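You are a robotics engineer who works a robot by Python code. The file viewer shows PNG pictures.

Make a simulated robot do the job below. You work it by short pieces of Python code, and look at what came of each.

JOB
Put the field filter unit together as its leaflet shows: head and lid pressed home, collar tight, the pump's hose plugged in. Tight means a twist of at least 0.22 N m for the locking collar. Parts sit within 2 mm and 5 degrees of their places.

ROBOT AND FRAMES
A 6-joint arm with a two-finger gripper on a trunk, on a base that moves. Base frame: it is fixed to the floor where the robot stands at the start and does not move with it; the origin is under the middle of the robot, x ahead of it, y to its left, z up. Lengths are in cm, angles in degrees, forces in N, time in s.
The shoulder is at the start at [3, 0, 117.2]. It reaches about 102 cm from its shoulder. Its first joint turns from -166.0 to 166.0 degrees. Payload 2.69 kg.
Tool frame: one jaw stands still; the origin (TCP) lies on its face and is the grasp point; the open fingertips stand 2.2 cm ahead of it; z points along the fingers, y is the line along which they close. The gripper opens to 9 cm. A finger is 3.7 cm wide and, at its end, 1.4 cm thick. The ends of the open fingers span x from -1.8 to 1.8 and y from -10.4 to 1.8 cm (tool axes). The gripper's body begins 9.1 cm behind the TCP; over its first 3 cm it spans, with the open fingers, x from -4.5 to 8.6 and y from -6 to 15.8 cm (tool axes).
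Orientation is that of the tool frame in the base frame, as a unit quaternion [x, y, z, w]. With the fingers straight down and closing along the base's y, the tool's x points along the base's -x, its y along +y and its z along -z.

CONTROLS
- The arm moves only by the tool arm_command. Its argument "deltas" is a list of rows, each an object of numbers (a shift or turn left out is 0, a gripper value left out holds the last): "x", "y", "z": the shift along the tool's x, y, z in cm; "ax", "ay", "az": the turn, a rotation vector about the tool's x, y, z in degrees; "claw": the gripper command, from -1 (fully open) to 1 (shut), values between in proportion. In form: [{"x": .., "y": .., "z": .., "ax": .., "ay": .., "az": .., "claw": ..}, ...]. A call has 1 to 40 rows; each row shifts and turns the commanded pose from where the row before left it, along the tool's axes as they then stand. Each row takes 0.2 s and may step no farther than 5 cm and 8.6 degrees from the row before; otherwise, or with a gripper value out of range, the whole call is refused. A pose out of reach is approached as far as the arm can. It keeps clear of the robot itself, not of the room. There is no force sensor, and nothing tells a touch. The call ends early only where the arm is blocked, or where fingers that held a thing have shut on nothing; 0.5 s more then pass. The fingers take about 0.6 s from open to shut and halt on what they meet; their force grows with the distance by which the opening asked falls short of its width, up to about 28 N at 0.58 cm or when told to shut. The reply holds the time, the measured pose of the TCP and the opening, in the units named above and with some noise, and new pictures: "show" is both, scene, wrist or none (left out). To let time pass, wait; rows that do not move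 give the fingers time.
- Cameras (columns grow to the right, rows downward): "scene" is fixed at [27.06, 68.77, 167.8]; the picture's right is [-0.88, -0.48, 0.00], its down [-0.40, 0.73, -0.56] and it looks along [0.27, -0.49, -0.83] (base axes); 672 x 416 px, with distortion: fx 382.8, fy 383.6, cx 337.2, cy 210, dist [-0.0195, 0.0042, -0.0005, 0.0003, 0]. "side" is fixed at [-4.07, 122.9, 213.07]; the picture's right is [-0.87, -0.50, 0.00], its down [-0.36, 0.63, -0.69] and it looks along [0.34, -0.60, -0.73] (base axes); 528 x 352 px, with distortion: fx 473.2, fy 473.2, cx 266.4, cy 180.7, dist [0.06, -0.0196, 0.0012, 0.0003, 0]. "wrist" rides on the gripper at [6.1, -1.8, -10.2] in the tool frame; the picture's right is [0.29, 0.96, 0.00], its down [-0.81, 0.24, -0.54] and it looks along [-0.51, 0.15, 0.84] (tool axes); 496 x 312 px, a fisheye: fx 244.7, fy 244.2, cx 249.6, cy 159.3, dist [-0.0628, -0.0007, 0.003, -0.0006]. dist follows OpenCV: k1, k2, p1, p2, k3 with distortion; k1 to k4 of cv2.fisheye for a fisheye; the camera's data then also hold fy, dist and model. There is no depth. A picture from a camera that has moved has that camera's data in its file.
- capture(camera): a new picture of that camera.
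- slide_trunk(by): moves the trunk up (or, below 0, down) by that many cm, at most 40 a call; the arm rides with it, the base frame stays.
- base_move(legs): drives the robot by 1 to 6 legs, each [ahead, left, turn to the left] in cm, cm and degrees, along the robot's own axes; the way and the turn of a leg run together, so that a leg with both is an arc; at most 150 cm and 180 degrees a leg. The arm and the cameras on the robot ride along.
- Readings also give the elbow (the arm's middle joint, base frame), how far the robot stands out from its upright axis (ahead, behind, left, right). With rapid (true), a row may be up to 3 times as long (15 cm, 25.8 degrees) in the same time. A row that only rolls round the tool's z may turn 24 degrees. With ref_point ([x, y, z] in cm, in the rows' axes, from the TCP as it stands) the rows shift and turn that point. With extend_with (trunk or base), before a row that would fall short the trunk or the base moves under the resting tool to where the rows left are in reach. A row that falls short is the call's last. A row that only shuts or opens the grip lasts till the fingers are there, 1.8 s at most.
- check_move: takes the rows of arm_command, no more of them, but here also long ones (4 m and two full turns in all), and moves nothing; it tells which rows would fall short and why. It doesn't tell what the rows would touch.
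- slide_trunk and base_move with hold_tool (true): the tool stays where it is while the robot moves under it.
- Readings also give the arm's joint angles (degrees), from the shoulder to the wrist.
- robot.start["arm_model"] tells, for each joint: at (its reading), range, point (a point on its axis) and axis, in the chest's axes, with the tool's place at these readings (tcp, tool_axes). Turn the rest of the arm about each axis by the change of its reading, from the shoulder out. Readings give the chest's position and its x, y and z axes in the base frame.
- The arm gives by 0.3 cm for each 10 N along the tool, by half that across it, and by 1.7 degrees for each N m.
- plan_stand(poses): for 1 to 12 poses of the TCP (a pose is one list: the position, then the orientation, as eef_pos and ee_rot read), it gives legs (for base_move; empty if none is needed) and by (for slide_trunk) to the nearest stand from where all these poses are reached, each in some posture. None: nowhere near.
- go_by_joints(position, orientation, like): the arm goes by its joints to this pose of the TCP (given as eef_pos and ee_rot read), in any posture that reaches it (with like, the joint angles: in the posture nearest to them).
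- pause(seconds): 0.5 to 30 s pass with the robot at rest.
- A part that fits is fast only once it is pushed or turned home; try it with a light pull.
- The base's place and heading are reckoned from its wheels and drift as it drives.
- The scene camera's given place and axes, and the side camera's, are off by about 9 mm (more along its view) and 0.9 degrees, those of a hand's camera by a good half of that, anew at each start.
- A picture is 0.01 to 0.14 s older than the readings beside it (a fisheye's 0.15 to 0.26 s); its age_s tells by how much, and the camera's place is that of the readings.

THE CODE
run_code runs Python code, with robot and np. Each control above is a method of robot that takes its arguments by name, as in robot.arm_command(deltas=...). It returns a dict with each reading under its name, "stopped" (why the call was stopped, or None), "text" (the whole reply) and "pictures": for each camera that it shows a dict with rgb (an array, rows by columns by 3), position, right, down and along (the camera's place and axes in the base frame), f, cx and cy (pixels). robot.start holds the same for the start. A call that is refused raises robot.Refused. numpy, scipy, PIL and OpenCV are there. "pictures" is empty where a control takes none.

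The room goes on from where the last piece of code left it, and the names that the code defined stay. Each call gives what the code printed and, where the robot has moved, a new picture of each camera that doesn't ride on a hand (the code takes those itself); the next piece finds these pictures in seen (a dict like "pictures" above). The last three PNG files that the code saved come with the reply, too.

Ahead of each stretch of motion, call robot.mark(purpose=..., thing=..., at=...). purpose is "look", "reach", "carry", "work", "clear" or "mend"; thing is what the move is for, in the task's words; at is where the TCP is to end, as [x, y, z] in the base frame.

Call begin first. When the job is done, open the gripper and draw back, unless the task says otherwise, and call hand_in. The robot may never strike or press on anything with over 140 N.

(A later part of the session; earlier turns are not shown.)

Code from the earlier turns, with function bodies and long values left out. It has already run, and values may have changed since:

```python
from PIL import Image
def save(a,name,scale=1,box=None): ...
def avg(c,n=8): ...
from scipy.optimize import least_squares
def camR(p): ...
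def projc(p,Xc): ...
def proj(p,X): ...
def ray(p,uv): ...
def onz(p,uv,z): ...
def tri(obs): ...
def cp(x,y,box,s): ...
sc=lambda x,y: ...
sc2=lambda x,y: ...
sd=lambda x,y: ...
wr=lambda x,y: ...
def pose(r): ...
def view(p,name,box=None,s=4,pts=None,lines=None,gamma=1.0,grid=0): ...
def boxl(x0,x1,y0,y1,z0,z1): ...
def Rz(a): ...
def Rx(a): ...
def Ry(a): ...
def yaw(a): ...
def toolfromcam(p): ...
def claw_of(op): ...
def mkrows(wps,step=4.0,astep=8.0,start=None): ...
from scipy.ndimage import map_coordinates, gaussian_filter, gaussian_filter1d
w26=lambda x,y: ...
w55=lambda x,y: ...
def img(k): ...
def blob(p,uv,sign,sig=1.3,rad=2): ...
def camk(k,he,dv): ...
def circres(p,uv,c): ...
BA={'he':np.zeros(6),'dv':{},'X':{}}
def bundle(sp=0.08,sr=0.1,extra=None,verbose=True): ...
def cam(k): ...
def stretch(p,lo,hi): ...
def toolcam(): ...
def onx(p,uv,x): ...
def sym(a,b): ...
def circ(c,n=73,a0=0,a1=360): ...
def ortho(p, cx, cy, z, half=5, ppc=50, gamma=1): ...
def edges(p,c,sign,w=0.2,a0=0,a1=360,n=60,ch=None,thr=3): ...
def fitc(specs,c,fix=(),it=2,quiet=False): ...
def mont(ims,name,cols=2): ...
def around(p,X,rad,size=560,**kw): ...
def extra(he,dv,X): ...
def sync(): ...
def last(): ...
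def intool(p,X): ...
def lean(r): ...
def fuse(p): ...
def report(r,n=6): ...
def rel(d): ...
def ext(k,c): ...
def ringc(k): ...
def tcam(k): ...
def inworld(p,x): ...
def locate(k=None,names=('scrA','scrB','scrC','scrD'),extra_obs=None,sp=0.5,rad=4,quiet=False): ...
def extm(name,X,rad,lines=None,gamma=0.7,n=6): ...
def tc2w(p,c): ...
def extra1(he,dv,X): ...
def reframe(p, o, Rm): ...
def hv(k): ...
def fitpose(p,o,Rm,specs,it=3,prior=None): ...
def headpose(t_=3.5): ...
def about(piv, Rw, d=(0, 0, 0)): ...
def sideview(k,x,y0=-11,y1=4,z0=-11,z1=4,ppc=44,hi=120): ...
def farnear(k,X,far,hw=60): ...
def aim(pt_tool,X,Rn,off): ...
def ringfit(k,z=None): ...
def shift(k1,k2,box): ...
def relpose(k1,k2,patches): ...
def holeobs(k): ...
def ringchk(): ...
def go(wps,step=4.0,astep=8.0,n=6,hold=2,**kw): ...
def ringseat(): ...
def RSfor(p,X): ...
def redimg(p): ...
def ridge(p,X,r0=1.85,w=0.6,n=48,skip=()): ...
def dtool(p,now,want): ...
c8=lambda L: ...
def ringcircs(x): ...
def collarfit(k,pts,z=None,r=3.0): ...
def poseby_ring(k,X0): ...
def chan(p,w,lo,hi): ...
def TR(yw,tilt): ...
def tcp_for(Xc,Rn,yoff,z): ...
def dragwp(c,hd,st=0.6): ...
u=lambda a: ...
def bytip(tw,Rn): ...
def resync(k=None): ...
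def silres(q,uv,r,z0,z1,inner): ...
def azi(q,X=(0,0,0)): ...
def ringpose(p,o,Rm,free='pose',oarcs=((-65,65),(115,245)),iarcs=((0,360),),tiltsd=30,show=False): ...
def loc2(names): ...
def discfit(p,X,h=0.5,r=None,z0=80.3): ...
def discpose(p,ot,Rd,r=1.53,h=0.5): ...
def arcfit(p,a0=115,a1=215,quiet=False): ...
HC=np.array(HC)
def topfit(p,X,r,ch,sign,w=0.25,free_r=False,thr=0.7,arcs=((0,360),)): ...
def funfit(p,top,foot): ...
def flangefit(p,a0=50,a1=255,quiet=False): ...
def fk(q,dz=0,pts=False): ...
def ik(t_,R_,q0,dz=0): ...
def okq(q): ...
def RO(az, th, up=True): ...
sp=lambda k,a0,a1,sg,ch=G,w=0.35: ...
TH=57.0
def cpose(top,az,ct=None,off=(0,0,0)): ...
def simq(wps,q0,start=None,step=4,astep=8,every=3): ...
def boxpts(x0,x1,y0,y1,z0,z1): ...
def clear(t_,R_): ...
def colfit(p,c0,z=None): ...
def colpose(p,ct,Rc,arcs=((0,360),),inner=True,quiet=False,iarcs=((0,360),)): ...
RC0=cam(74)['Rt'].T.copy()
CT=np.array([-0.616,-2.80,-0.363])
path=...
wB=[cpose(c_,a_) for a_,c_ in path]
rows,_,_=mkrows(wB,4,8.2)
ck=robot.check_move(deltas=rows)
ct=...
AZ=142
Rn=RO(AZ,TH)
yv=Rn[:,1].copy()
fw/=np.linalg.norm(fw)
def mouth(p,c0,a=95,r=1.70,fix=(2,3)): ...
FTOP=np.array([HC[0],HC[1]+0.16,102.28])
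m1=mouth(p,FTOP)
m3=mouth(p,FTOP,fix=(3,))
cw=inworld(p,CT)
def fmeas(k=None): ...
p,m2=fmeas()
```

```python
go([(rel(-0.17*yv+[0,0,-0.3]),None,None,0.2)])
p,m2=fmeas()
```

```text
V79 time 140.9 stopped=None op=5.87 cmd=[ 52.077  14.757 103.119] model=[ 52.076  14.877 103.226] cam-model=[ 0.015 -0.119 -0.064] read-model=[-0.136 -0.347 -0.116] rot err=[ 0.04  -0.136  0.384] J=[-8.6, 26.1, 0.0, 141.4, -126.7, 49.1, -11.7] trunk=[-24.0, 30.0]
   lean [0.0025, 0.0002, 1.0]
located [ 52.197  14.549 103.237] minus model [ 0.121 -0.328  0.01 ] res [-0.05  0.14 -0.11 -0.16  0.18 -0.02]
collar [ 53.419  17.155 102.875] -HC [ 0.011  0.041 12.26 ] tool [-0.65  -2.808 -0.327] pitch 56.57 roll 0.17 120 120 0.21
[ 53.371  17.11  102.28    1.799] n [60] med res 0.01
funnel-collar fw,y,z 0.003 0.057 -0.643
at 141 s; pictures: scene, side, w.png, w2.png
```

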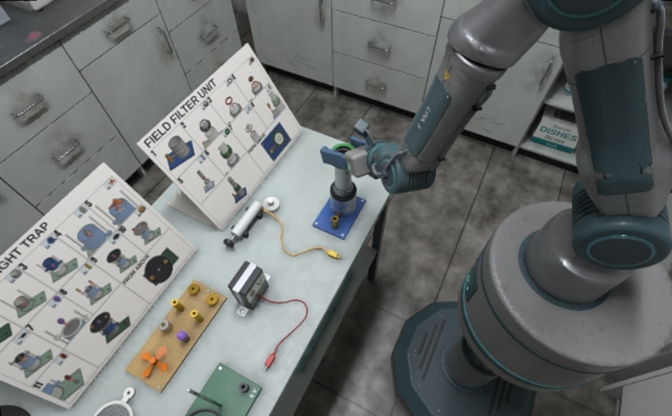

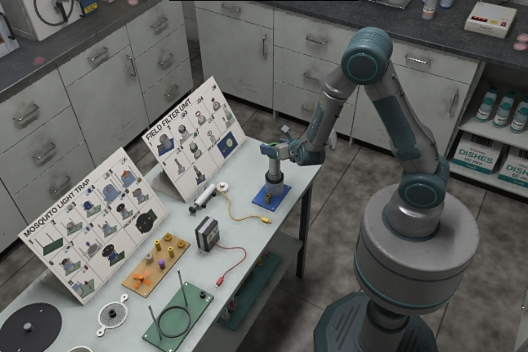

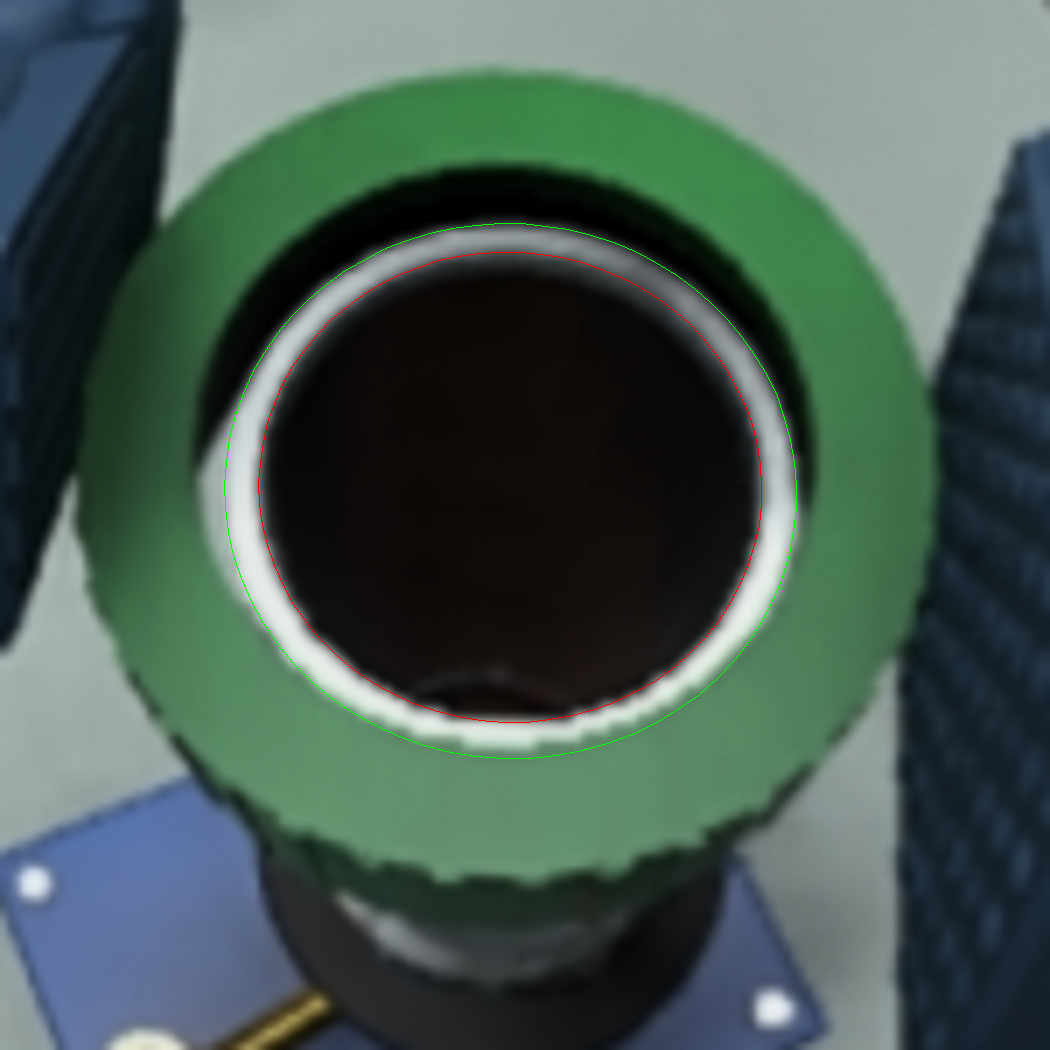

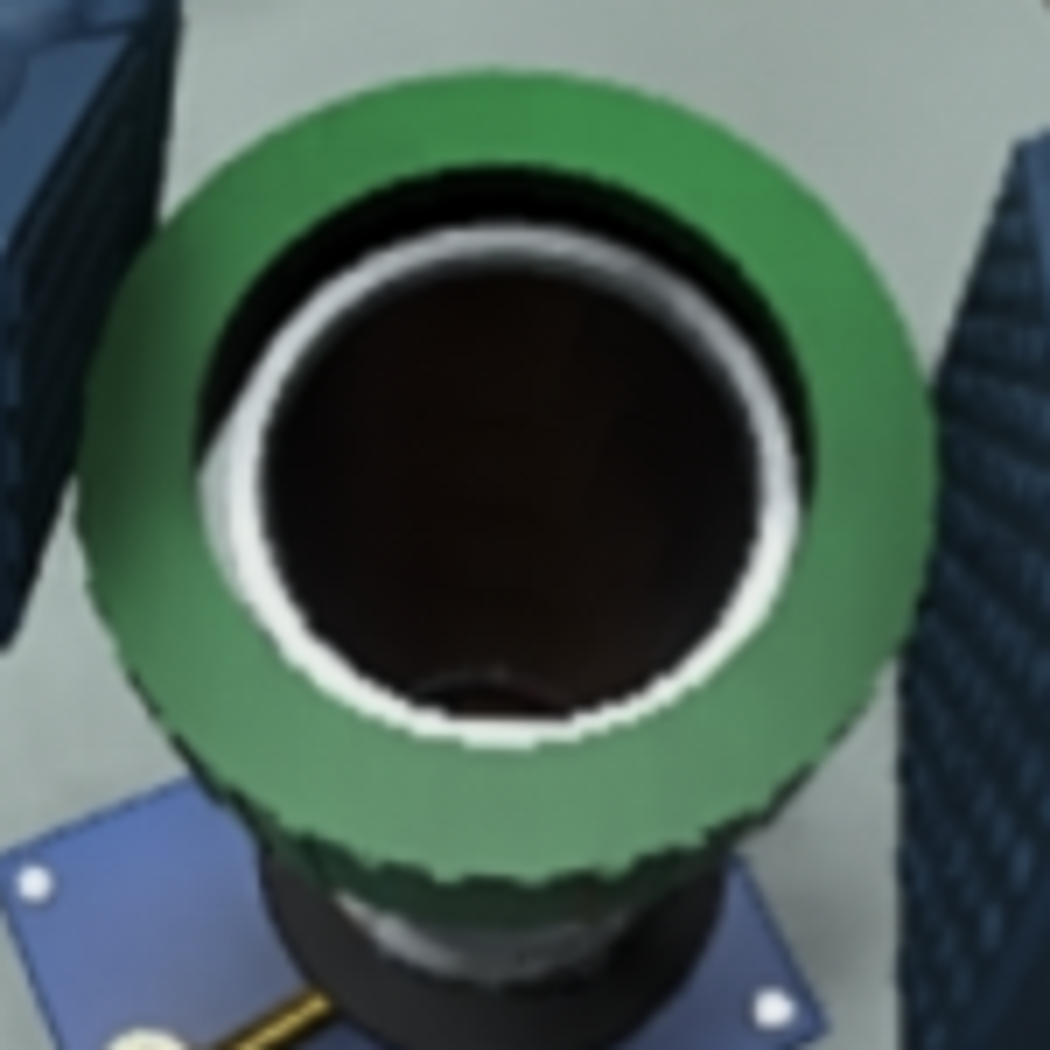

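```python
go([(rel(0.04*yv+[0,0,-0.08]),None,None,0.2),(rel(0.04*yv+[0,0,-0.7]),None,None,0.16)])
p,m2=fmeas()
```

```text
V80 time 142.4 stopped=None op=5.87 cmd=[ 52.053  14.725 102.419] model=[ 52.052  14.846 102.526] cam-model=[-0.02  -0.052  0.028] read-model=[ 0.148 -0.136 -0.136] rot err=[ 0.034 -0.165  0.325] J=[-8.8, 27.4, 0.0, 141.2, -127.2, 49.7, -10.6] trunk=[-24.0, 30.0]
   lean [0.0025, 0.0002, 1.0]
located [ 52.278  14.622 102.478] minus model [ 0.226 -0.224 -0.049] res [-0.09  0.07 -0.08 -0.15  0.18  0.05]
collar [ 53.492  17.22  102.167] -HC [ 0.084  0.106 11.552] tool [-0.609 -2.798 -0.356] pitch 57.50 roll 0.07 120 120 0.25
[ 53.402  17.186 102.28    1.814] n [60] med res 0.06
funnel-collar fw,y,z -0.039 0.084 0.115
at 142 s; pictures: scene, side, w.png, w2.png
```

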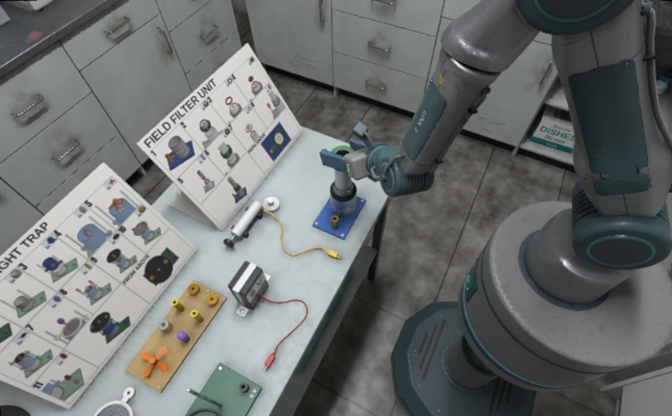

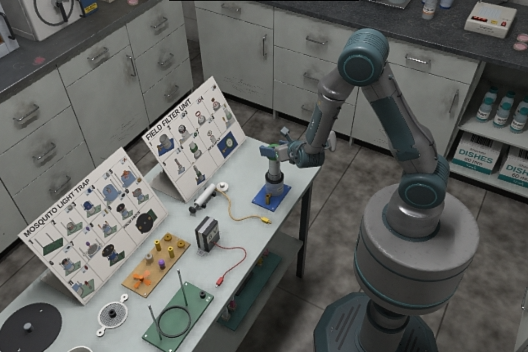

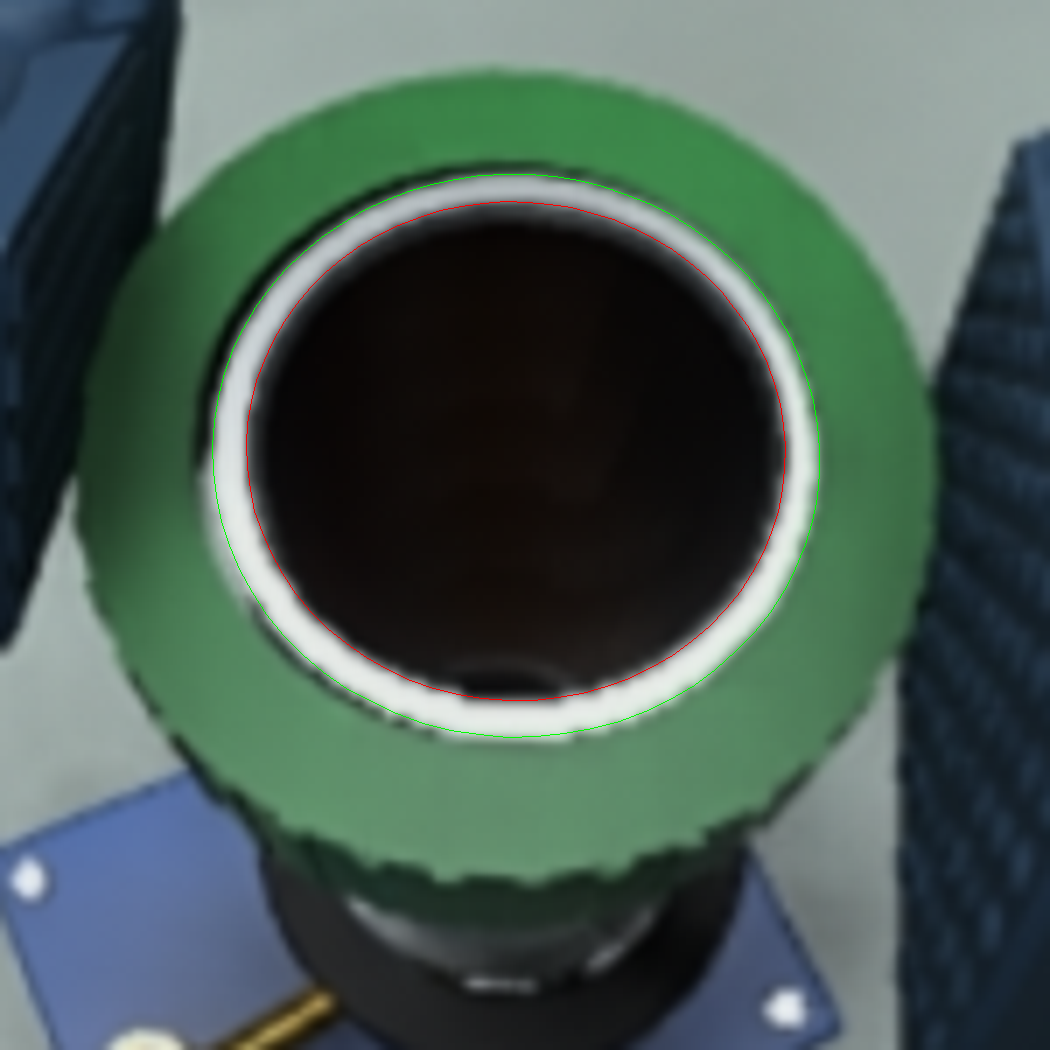

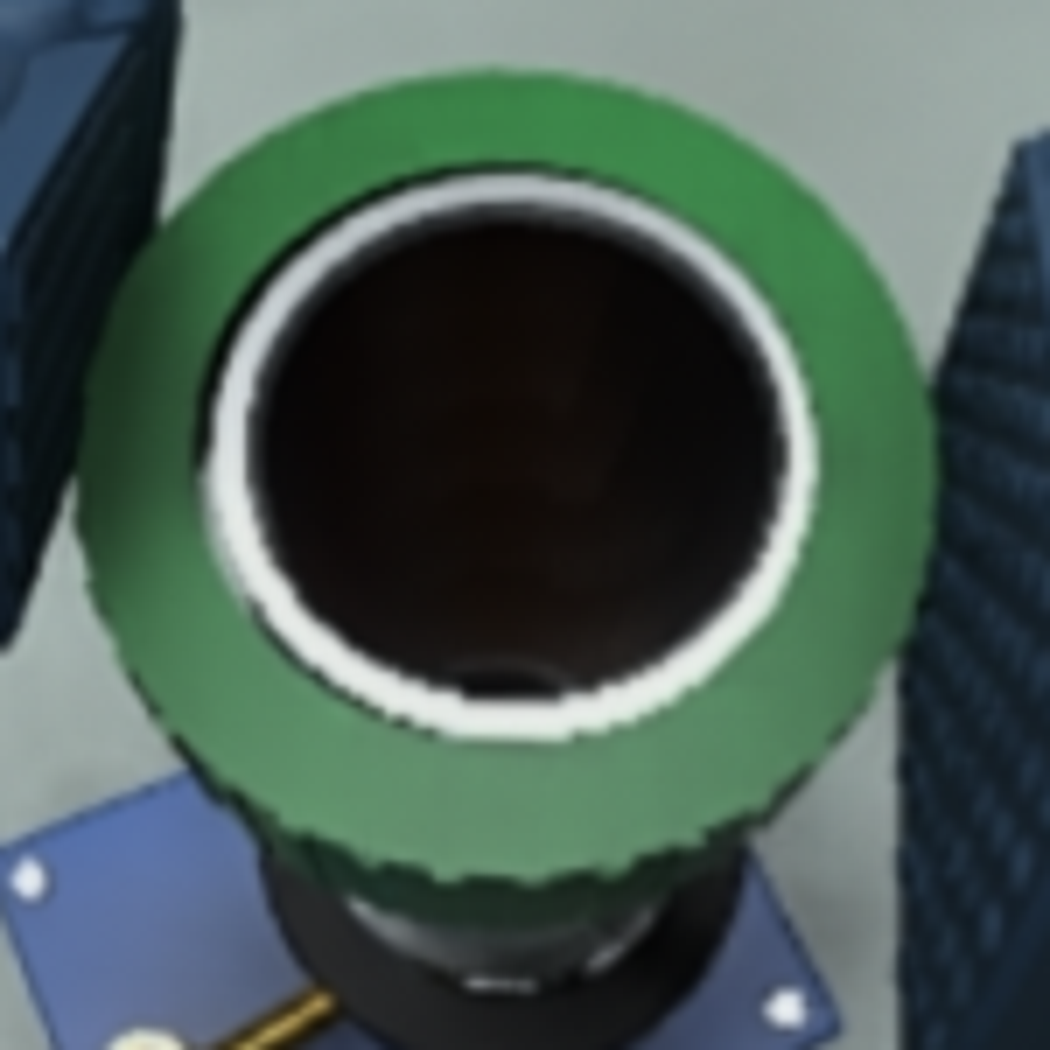

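```python
go([(rel(0.1*yv-0.03*fw+[0,0,-0.6]),None,None,0.6),(rel(0.1*yv-0.03*fw+[0,0,-4.0]),None,None,0.9)])
def cmeas(k=None,arcs=((75,285),),names=('scrA','scrC','scrD')):
    p=locate(k,names,sp=0.2,rad=3); ct,rc=colpose(p,CT,RC0,arcs=arcs,iarcs=((110,250),))
    d=inworld(p,CT)-HC; print('collar-HC fw,y',(d@fw).round(3),(d@yv).round(3),'top z',inworld(p,CT)[2].round(3))
    view(p,'w.png',s=2.6,gamma=0.9,lines=[circ([HC[0],HC[1],88.95,3.42]),circ([HC[0],HC[1],102.28,2.05])],pts=[BA['X'][n] for n in('scrA','scrB','scrC','scrD')])
    return p
p=cmeas(); m2=mouth(p,[53.38,17.11,102.28],a=179,r=1.8,fix=(2,)); d=m2[:3]-inworld(p,CT); print('funnel-collar fw,y,z',(d@fw).round(3),(d@yv).round(3),d[2].round(3))
```

```text
V81 time 144.4 stopped=None op=5.87 cmd=[51.968 14.665 98.419] model=[51.988 14.785 98.516] cam-model=[-0.062  0.153  0.019] read-model=[ 0.002 -0.035  0.004] rot err=[ 0.035 -0.161  0.387] J=[-8.7, 34.0, 0.0, 140.7, -131.1, 53.6, -4.5] trunk=[-24.0, 30.0]
   lean [0.0027, 0.0002, 1.0]
located [52.153 14.591 98.652] minus model [ 0.165 -0.193  0.136] res [ 0.01  0.1  -0.07 -0.08  0.08 -0.04]
collar [53.395 17.19  98.265] -HC [-0.012  0.076  7.65 ] tool [-0.661 -2.815 -0.296] pitch 55.90 roll -0.57 68 19 0.35
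collar-HC fw,y -0.089 -0.037 top z 98.339
[ 53.25   17.205 102.28    1.786] n [60] med res 0.57
funnel-collar fw,y,z -0.092 0.063 3.941
at 144 s; pictures: scene, side, w.png
```

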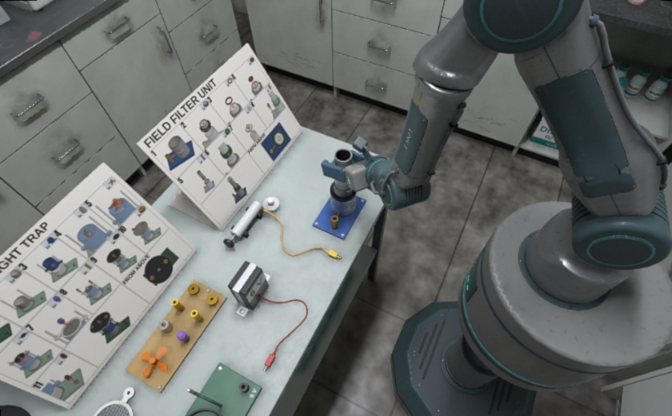

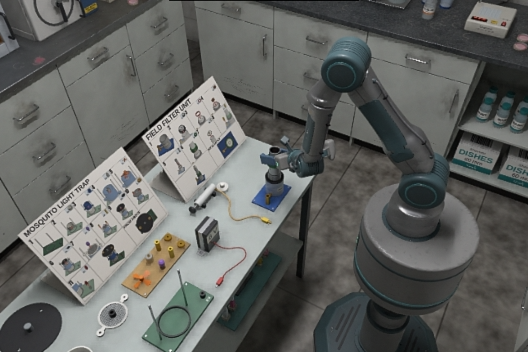

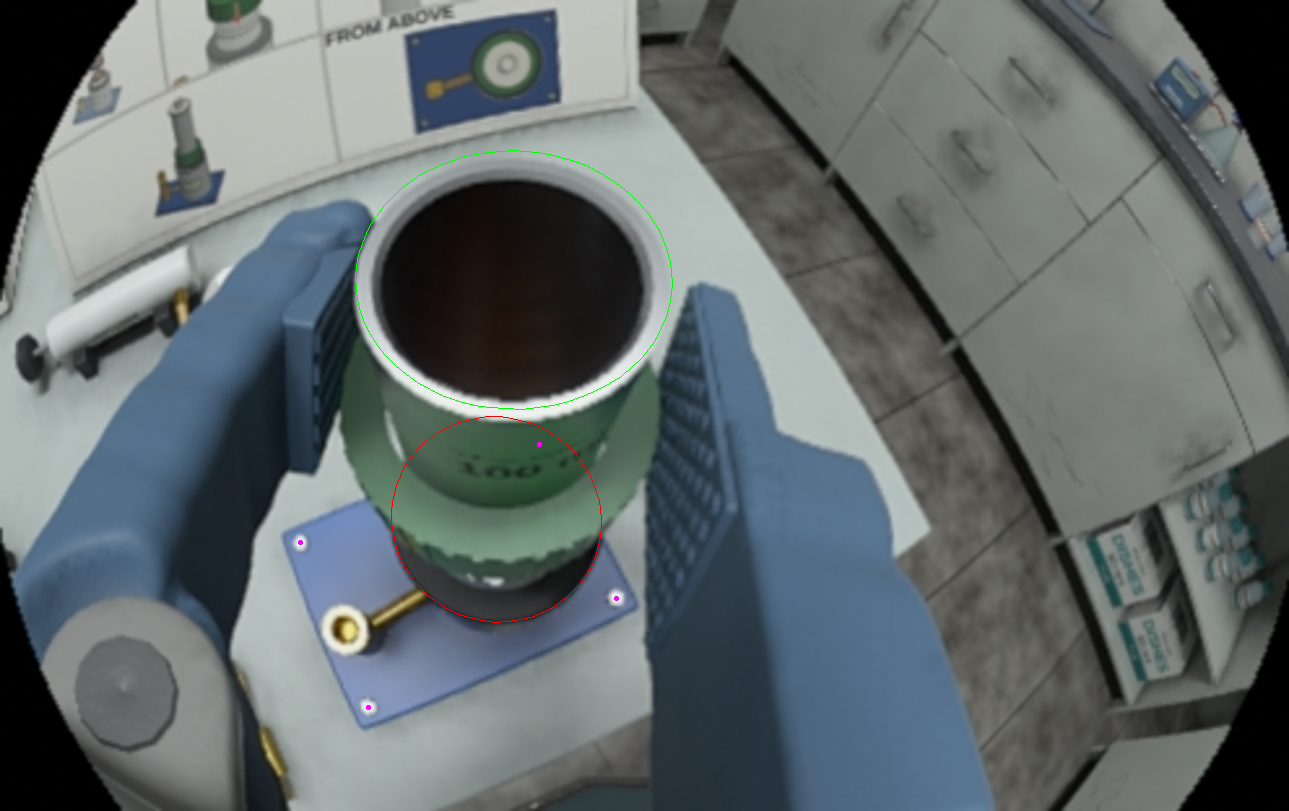

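```python
go([(rel(0.05*yv+0.03*fw+[0,0,-3.9]),None,None,0.8)])
p=cmeas()
flangefit(p,AZ-60,AZ+60)
extm('e.png',HC+[0,0,5],12)
```

```text
V82 time 145.9 stopped=None op=5.87 cmd=[51.961 14.607 94.519] model=[51.992 14.726 94.611] cam-model=[ 0.05  -0.024  0.102] read-model=[-0.022 -0.106  0.029] rot err=[ 0.138 -0.286  0.289] J=[-8.5, 41.0, 0.0, 139.4, -134.1, 57.4, 0.6] trunk=[-24.0, 30.0]
   lean [0.0028, 0.0002, 1.0]
located [52.171 14.479 94.647] minus model [ 0.179 -0.247  0.036] res [ 0.03  0.04 -0.01  0.01 -0.01 -0.07]
collar [53.407 17.079 94.274] -HC [-0.    -0.036  3.659] tool [-0.658 -2.81  -0.308] pitch 56.80 roll -0.76 67 19 0.4
collar-HC fw,y -0.002 0.039 top z 94.339
flange-HC [ 0.085 -0.095] r 3.547 62 0.18
at 146 s; pictures: scene, side, w.png, e.png
```

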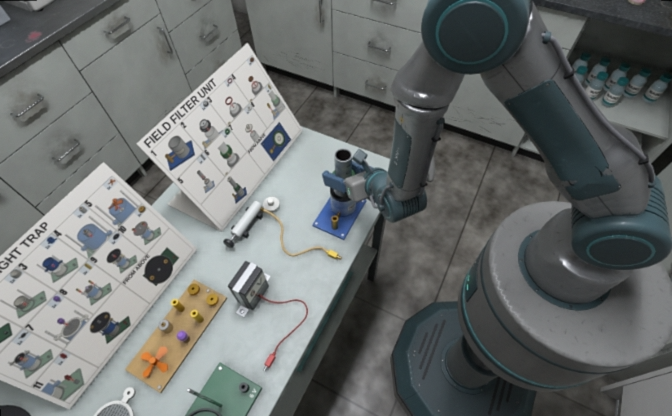

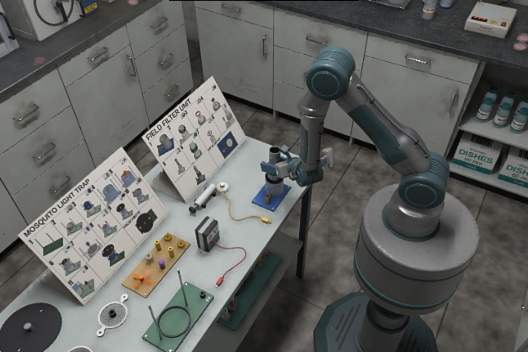

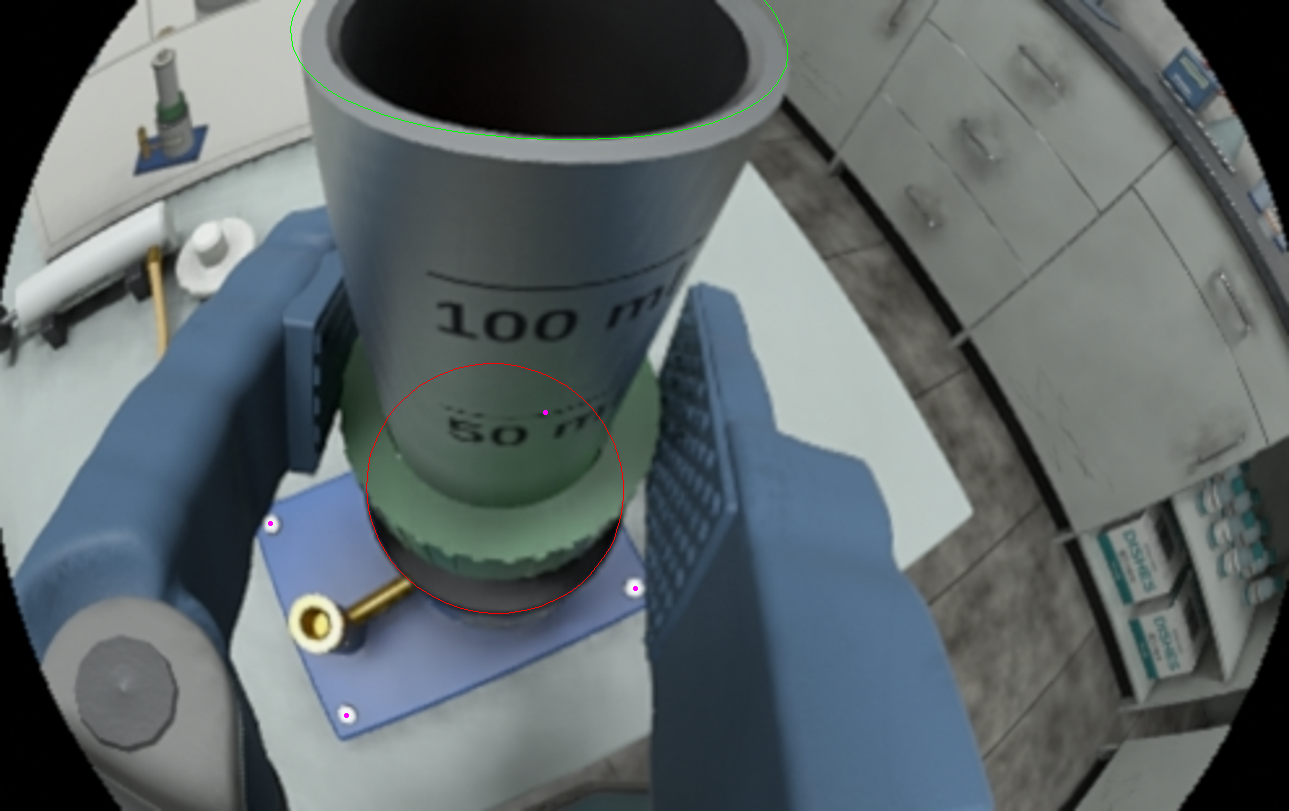

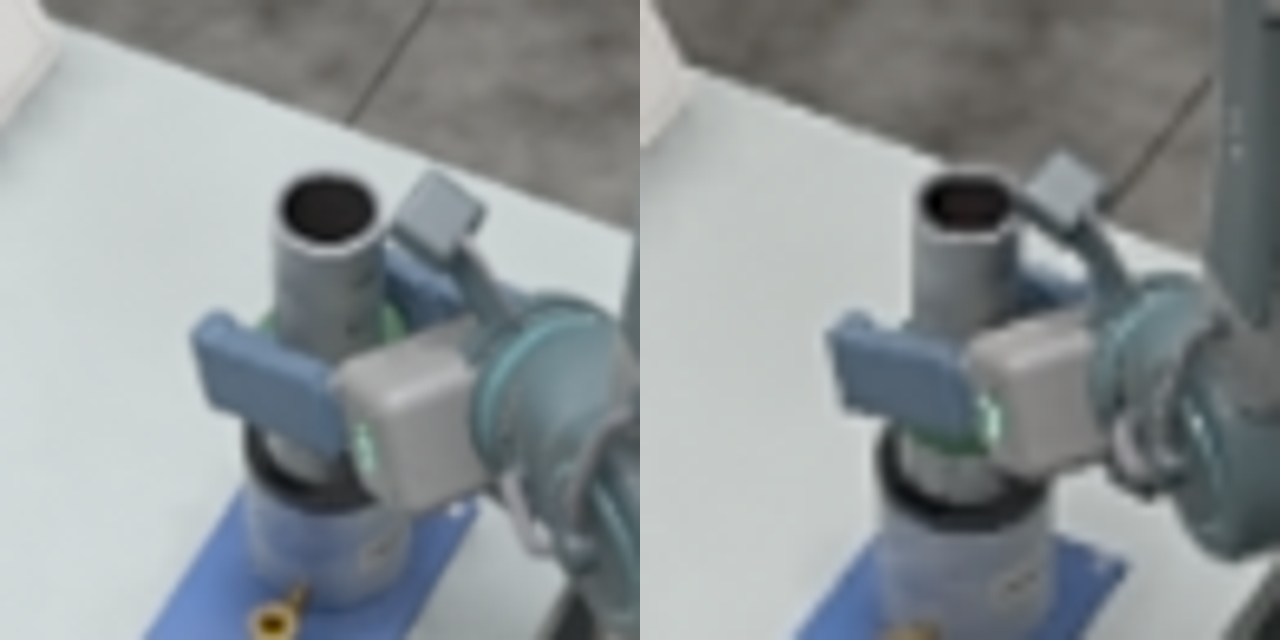

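```python
go([(rel([0,0,-0.5]),None,None,0.25),(rel([0,0,-1.3]),None,None,0.2)])
p=cmeas()
```

```text
V83 time 147.7 stopped=None op=5.87 cmd=[51.961 14.607 93.219] model=[51.992 14.735 93.312] cam-model=[-0.061  0.071  0.214] read-model=[-0.092 -0.175 -0.012] rot err=[ 0.126 -0.124  0.41 ] J=[-8.5, 43.3, 0.0, 138.9, -134.9, 58.7, 2.1] trunk=[-24.0, 30.0]
   lean [0.0028, 0.0003, 1.0]
located [51.964 14.512 93.958] minus model [-0.028 -0.223  0.646] res [ 0.08  0.89 -2.04 -0.07  1.83 -1.1 ]
collar [53.173 17.124 93.604] -HC [-0.235  0.01   2.989] tool [-0.661 -2.806 -0.315] pitch 58.38 roll -0.64 65 33 0.39
collar-HC fw,y -0.207 0.144 top z 93.667
at 148 s; pictures: scene, side, w.png
```

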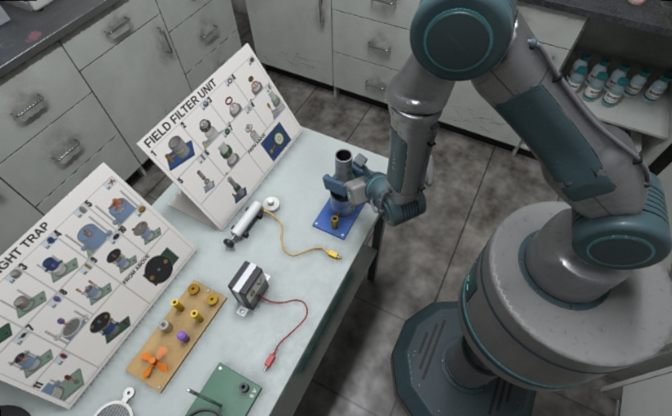

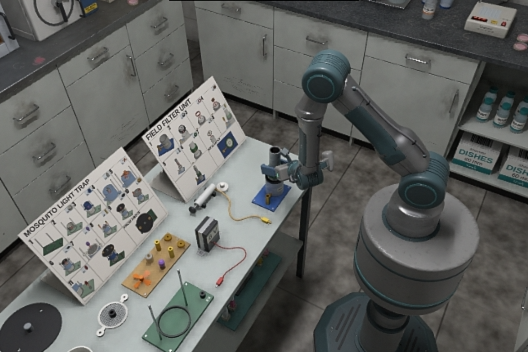

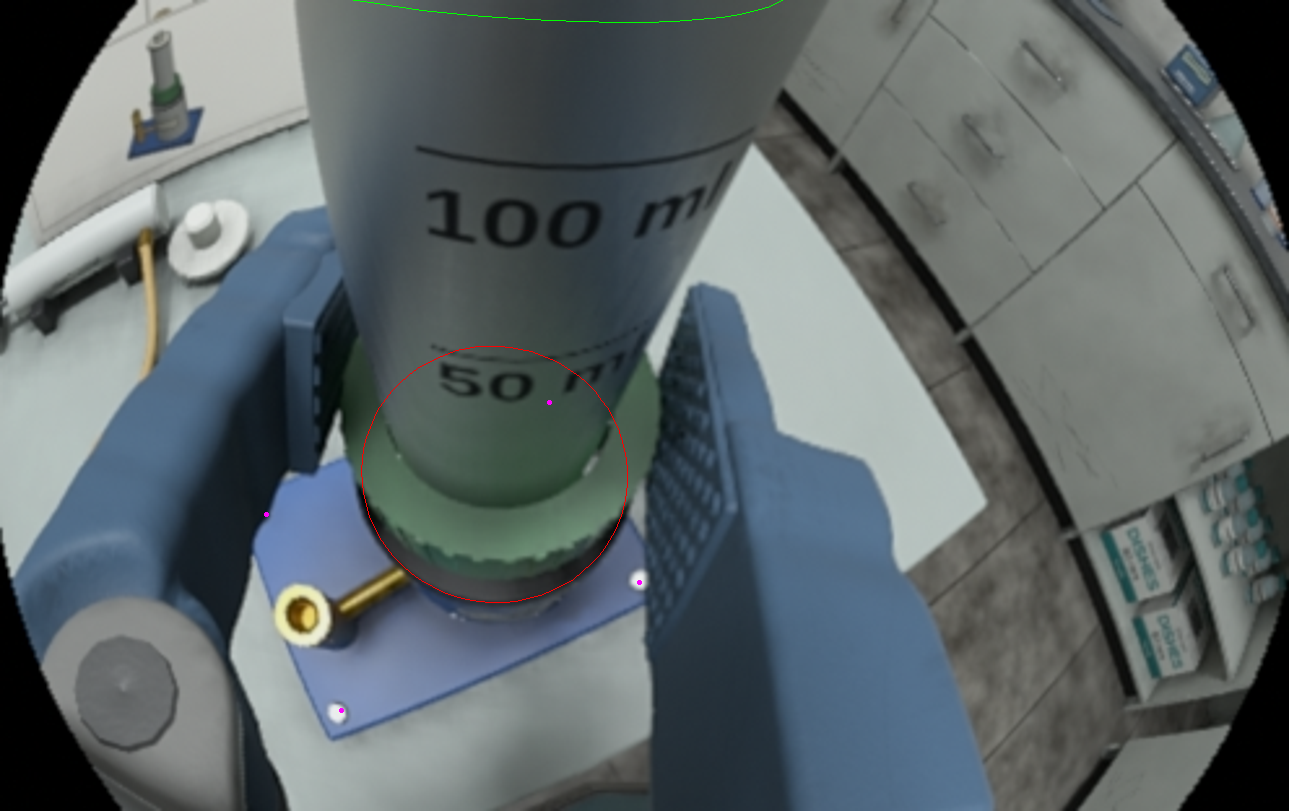

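```python
SK=np.array([52.41,23.87,85.4])
def sockfit(p,quiet=True):
    a=np.degrees(np.arctan2(SK[1]-p['position'][1],SK[0]-p['position'][0]))
    return fitc([(p,dict(sign=-1,w=0.25,n=40,ch=(1,0.5,-0.5),thr=2))],[*SK,0.9],fix=(2,),quiet=quiet,it=3)
for k in (55,65,69,70,71,72,77,78,79,80,81,82): print(k,sockfit(cam(k)))
def visible(p):
    out=[]
    for n in ('scrA','scrB','scrC','scrD'):
        X=BA['X'][n]; uv=proj(p,circ([X[0],X[1],81.2,0.6],n=13)[:-1])
        if uv.min()<2 or uv[:,0].max()>493 or uv[:,1].max()>309: continue
        c_=np.array([p['rgb'][int(round(v)),int(round(u))] for u,v in uv]); u0=proj(p,X)[0]; c0=p['rgb'][int(round(u0[1])),int(round(u0[0]))]
        if (c_[:,2]-c_[:,1]).mean()>14 and c_[:,2].min()>0.7*np.median(c_[:,2]) and c0[0]>np.median(c_[:,0])+20: out.append(n)
    return out
for k in (81,82,83): BA['dv'][83]=BA['dv'][82].copy(); print(k,visible(cam(k)))
p=cmeas(names=('scrA','scrD')); print(sockfit(p))
```

```text
55 [52.402 23.873 85.4    0.891]
65 [52.435 23.891 85.4    0.87 ]
69 [52.432 23.88  85.4    0.854]
70 [52.399 23.946 85.4    0.904]
71 [52.398 23.936 85.4    0.908]
72 [52.413 23.949 85.4    0.886]
77 [52.405 23.907 85.4    0.934]
78 [52.388 23.899 85.4    0.941]
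79 [52.408 23.923 85.4    0.939]
80 [52.402 23.886 85.4    0.925]
81 [52.405 23.924 85.4    0.934]
82 [52.396 23.888 85.4    0.921]
81 ['scrA', 'scrC', 'scrD']
82 ['scrD']
83 ['scrD']
located [52.044 14.446 93.466] minus model [ 0.052 -0.289  0.155] res [ 0.07  0.1  -0.04 -0.11]
collar [53.269 17.047 93.092] -HC [-0.138 -0.067  2.477] tool [-0.661 -2.806 -0.315] pitch 58.38 roll -0.64 65 33 0.39
collar-HC fw,y -0.083 0.144 top z 93.155
[52.404 23.87  85.4    0.92 ]
at 148 s; pictures: w.png
```

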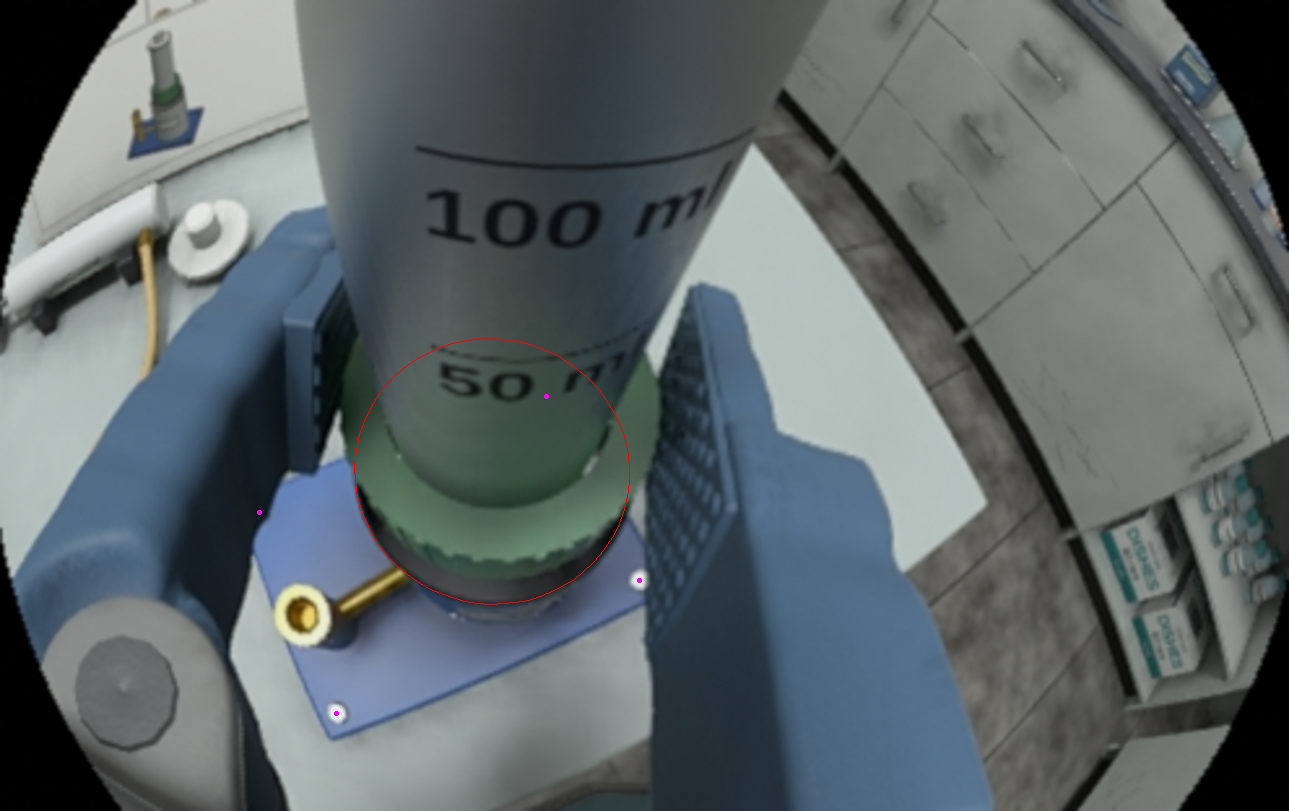

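```python
def darkline(q,z,a0,a1,w=0.5,n=25):
    g=q['rgb'].mean(2); out=[]
    for a in np.radians(np.linspace(a0,a1,n)):
        zs=np.linspace(z-w,z+w,101); X=np.c_[np.full(101,2.05*np.cos(a)),np.full(101,2.05*np.sin(a)),zs]; uv=proj(q,X)
        v=map_coordinates(gaussian_filter(g,0.6)-gaussian_filter(g,2),[uv[:,1],uv[:,0]],order=3); i=v.argmin()
        if 0<i<100 and v[i]<-2: out.append(uv[i])
    return np.array(out).reshape(-1,2)
def oncyl(q,uv,r=2.05):
    v=ray(q,uv); o=q['position']; a=(v[:,:2]**2).sum(1); b=v[:,:2]@o[:2]; c=o[:2]@o[:2]-r*r
    t_=(-b-np.sqrt(np.clip(b*b-a*c,0,None)))/a; return o+v*t_[:,None]
def siledges(q,zs,side,r=2.05,w=0.35):
    g=q['rgb'].mean(2); o=q['position'][:2]; d=np.linalg.norm(o); a=np.arctan2(o[1],o[0])+side*np.arccos(r/d); out=[]
    for z in zs:
        rs=np.linspace(r-w,r+w,71); uv=proj(q,np.c_[rs*np.cos(a),rs*np.sin(a),np.full(71,z)])
        if uv.min()<2: continue
        v=map_coordinates(g,[uv[:,1],uv[:,0]],order=3); dd=np.gradient(v)/np.linalg.norm(uv[1]-uv[0]); i=dd.argmax()
        if 1<i<69 and dd[i]>5: out.append(uv[i])
    return np.array(out).reshape(-1,2)
def tubefit(p,quiet=False):
    o=np.array([HC[0],HC[1],0.]); 
    for it in range(3):
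        q=reframe(p,o,np.eye(3)); e=np.r_[siledges(q,np.linspace(99,102,20),1),siledges(q,np.linspace(97,101,20),-1)]
        def g(x):
            v=ray(p,e)[:,:2]; v/=np.linalg.norm(v,axis=1)[:,None]; d=x-p['position'][:2]; return (np.abs(v[:,0]*d[1]-v[:,1]*d[0])-2.05)*40
        s=least_squares(g,o[:2],loss='cauchy',f_scale=0.3); o[:2]=s.x
    return o
for k,pts in ((82,[(540,289),(520,418)]),(83,[(560,168),(520,360)])):
    p=cam(k); o=tubefit(p); q=reframe(p,o,np.eye(3)); X=oncyl(q,np.array([w26(*u) for u in pts])); cz=inworld(p,CT)
    for x in X:
        a=np.degrees(np.arctan2(x[1],x[0])); L=oncyl(q,darkline(q,x[2],a-20,a+20,w=0.12)); print(k,'line z',L[:,2].mean().round(3),L[:,2].std().round(3),'above collar',(L[:,2].mean()-cz[2]).round(3),'az',a.round(0))
    d=o-cz; print('  tube-HC',o[:2]-HC[:2],'tube-collar',d@fw,d@yv)
```

```text
82 line z 100.739 0.009 above collar 6.4 az 161.0
82 line z 98.207 0.02 above collar 3.868 az 161.0
  tube-HC [-0.04  -0.049] tube-collar 0.0002154020226297163 0.024186279642193092
83 line z 100.856 0.006 above collar 7.701 az 161.0
83 line z 98.312 0.014 above collar 5.157 az 159.0
  tube-HC [-0.11  -0.081] tube-collar 0.046171807376601814 -0.013008933332132211
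at 148 s; pictures: none, as the robot has not moved
```

```python
def linez(p,dz0,a=161):
    o=tubefit(p); q=reframe(p,o,np.eye(3)); cz=inworld(p,CT); res=[]
    for z in (dz0,dz0-2.54):
        L=oncyl(q,darkline(q,cz[2]+z+0.1,a-20,a+20,w=0.22)); res.append((np.median(L[:,2])-cz[2],L[:,2].std()))
    d=o-cz; print('lines above collar',np.round(res,3).tolist(),'tube-collar',(d@fw).round(3),(d@yv).round(3))
go([(rel([0,0,-0.6]),None,None,0.2)])
p=cmeas(names=('scrA','scrD')); linez(p,8.15)
```

```text
V84 time 148.7 stopped=None op=5.87 cmd=[51.961 14.607 92.619] model=[51.992 14.735 92.712] cam-model=[-0.016 -0.21   0.104] read-model=[-0.032 -0.215 -0.022] rot err=[ 0.084 -0.067  0.354] J=[-8.5, 44.2, 0.0, 138.5, -135.2, 59.0, 2.5] trunk=[-24.0, 30.0]
   lean [0.0028, 0.0003, 1.0]
located [52.121 14.419 93.085] minus model [ 0.129 -0.316  0.373] res [ 0.12  0.14 -0.09 -0.15]
collar [53.409 16.966 92.674] -HC [ 0.002 -0.149  2.059] tool [-0.647 -2.8   -0.234] pitch 59.08 roll -1.26 64 24 0.37
collar-HC fw,y 0.002 0.117 top z 92.771
lines above collar [[8.281, 0.005], [5.743, 0.014]] tube-collar -0.032 0.044
at 149 s; pictures: scene, side, w.png
```

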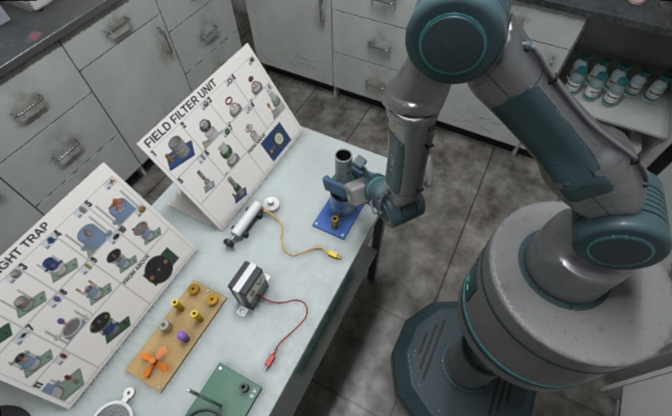

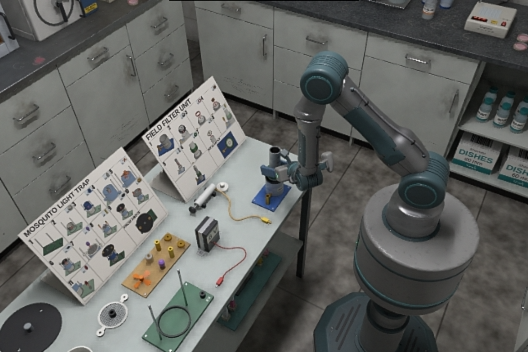

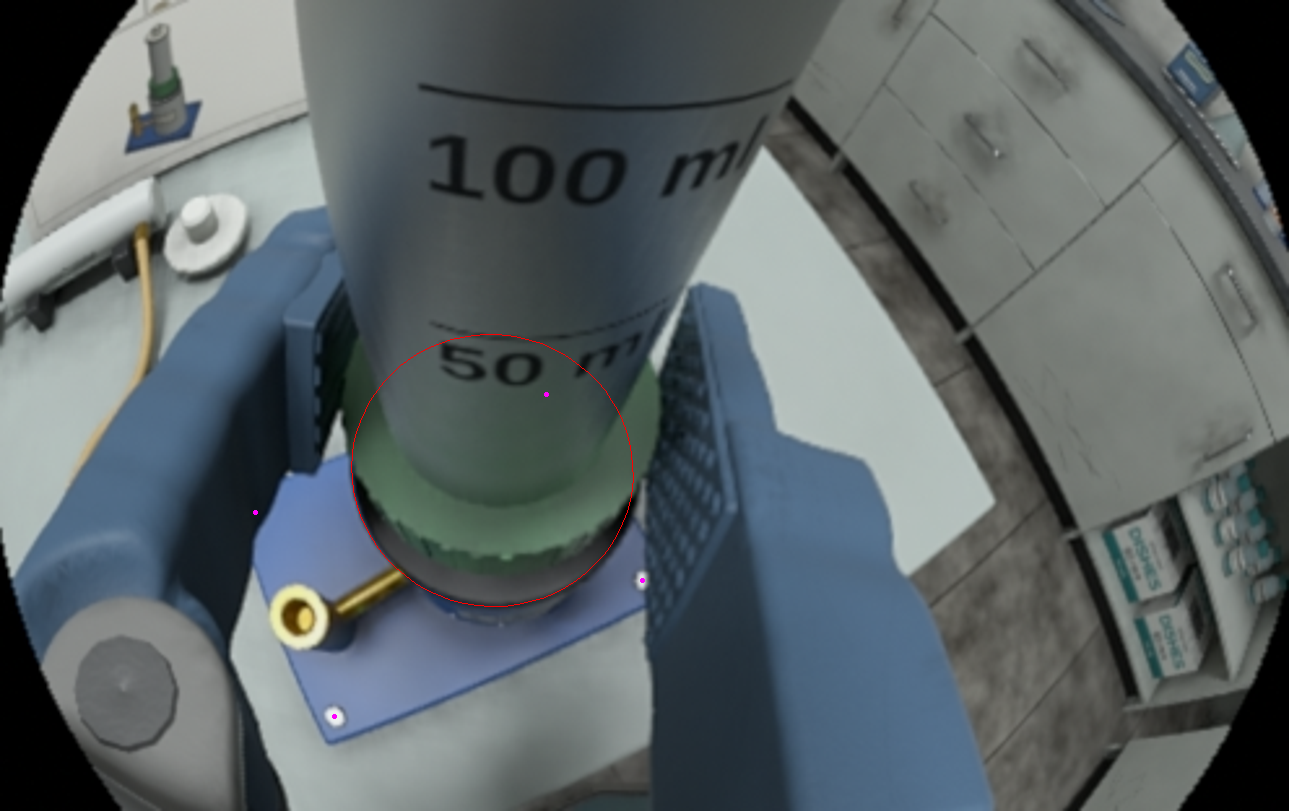

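```python
mont([view(cam(k),None,box=(120,130,270,245),s=8,gamma=0.8) for k in (83,84)],'m.png',cols=1)
def ribs(k,ct=None,rr=3.0):
    p=cam(k); q=reframe(p,inworld(p,CT if ct is None else ct),p['Rt']@RO(0,TH).T); g=p['rgb']@np.array([0.3,0.7,0])
    A=np.linspace(-65,65,521); R_=np.linspace(rr-0.4,rr+0.5,46); X=np.stack([np.outer(R_,np.cos(np.radians(A))),np.outer(R_,np.sin(np.radians(A))),np.zeros((46,521))],-1)
    uv=proj(q,X.reshape(-1,3)); return map_coordinates(g,[uv[:,1],uv[:,0]],order=3).reshape(46,521)
def ribim(ks,name='r.png'):
    M=np.vstack([np.r_[ribs(k),np.zeros((2,521))] for k in ks]); M=np.clip((M-20)*1.8,0,255)
    Image.fromarray(M.astype(np.uint8)).resize((1302,M.shape[0]*3),Image.BICUBIC).save(name)
ribim([80,82,83,84])
extm('e.png',HC+[0,0,5],12)
```

```text
at 149 s; pictures: m.png, r.png, e.png
```

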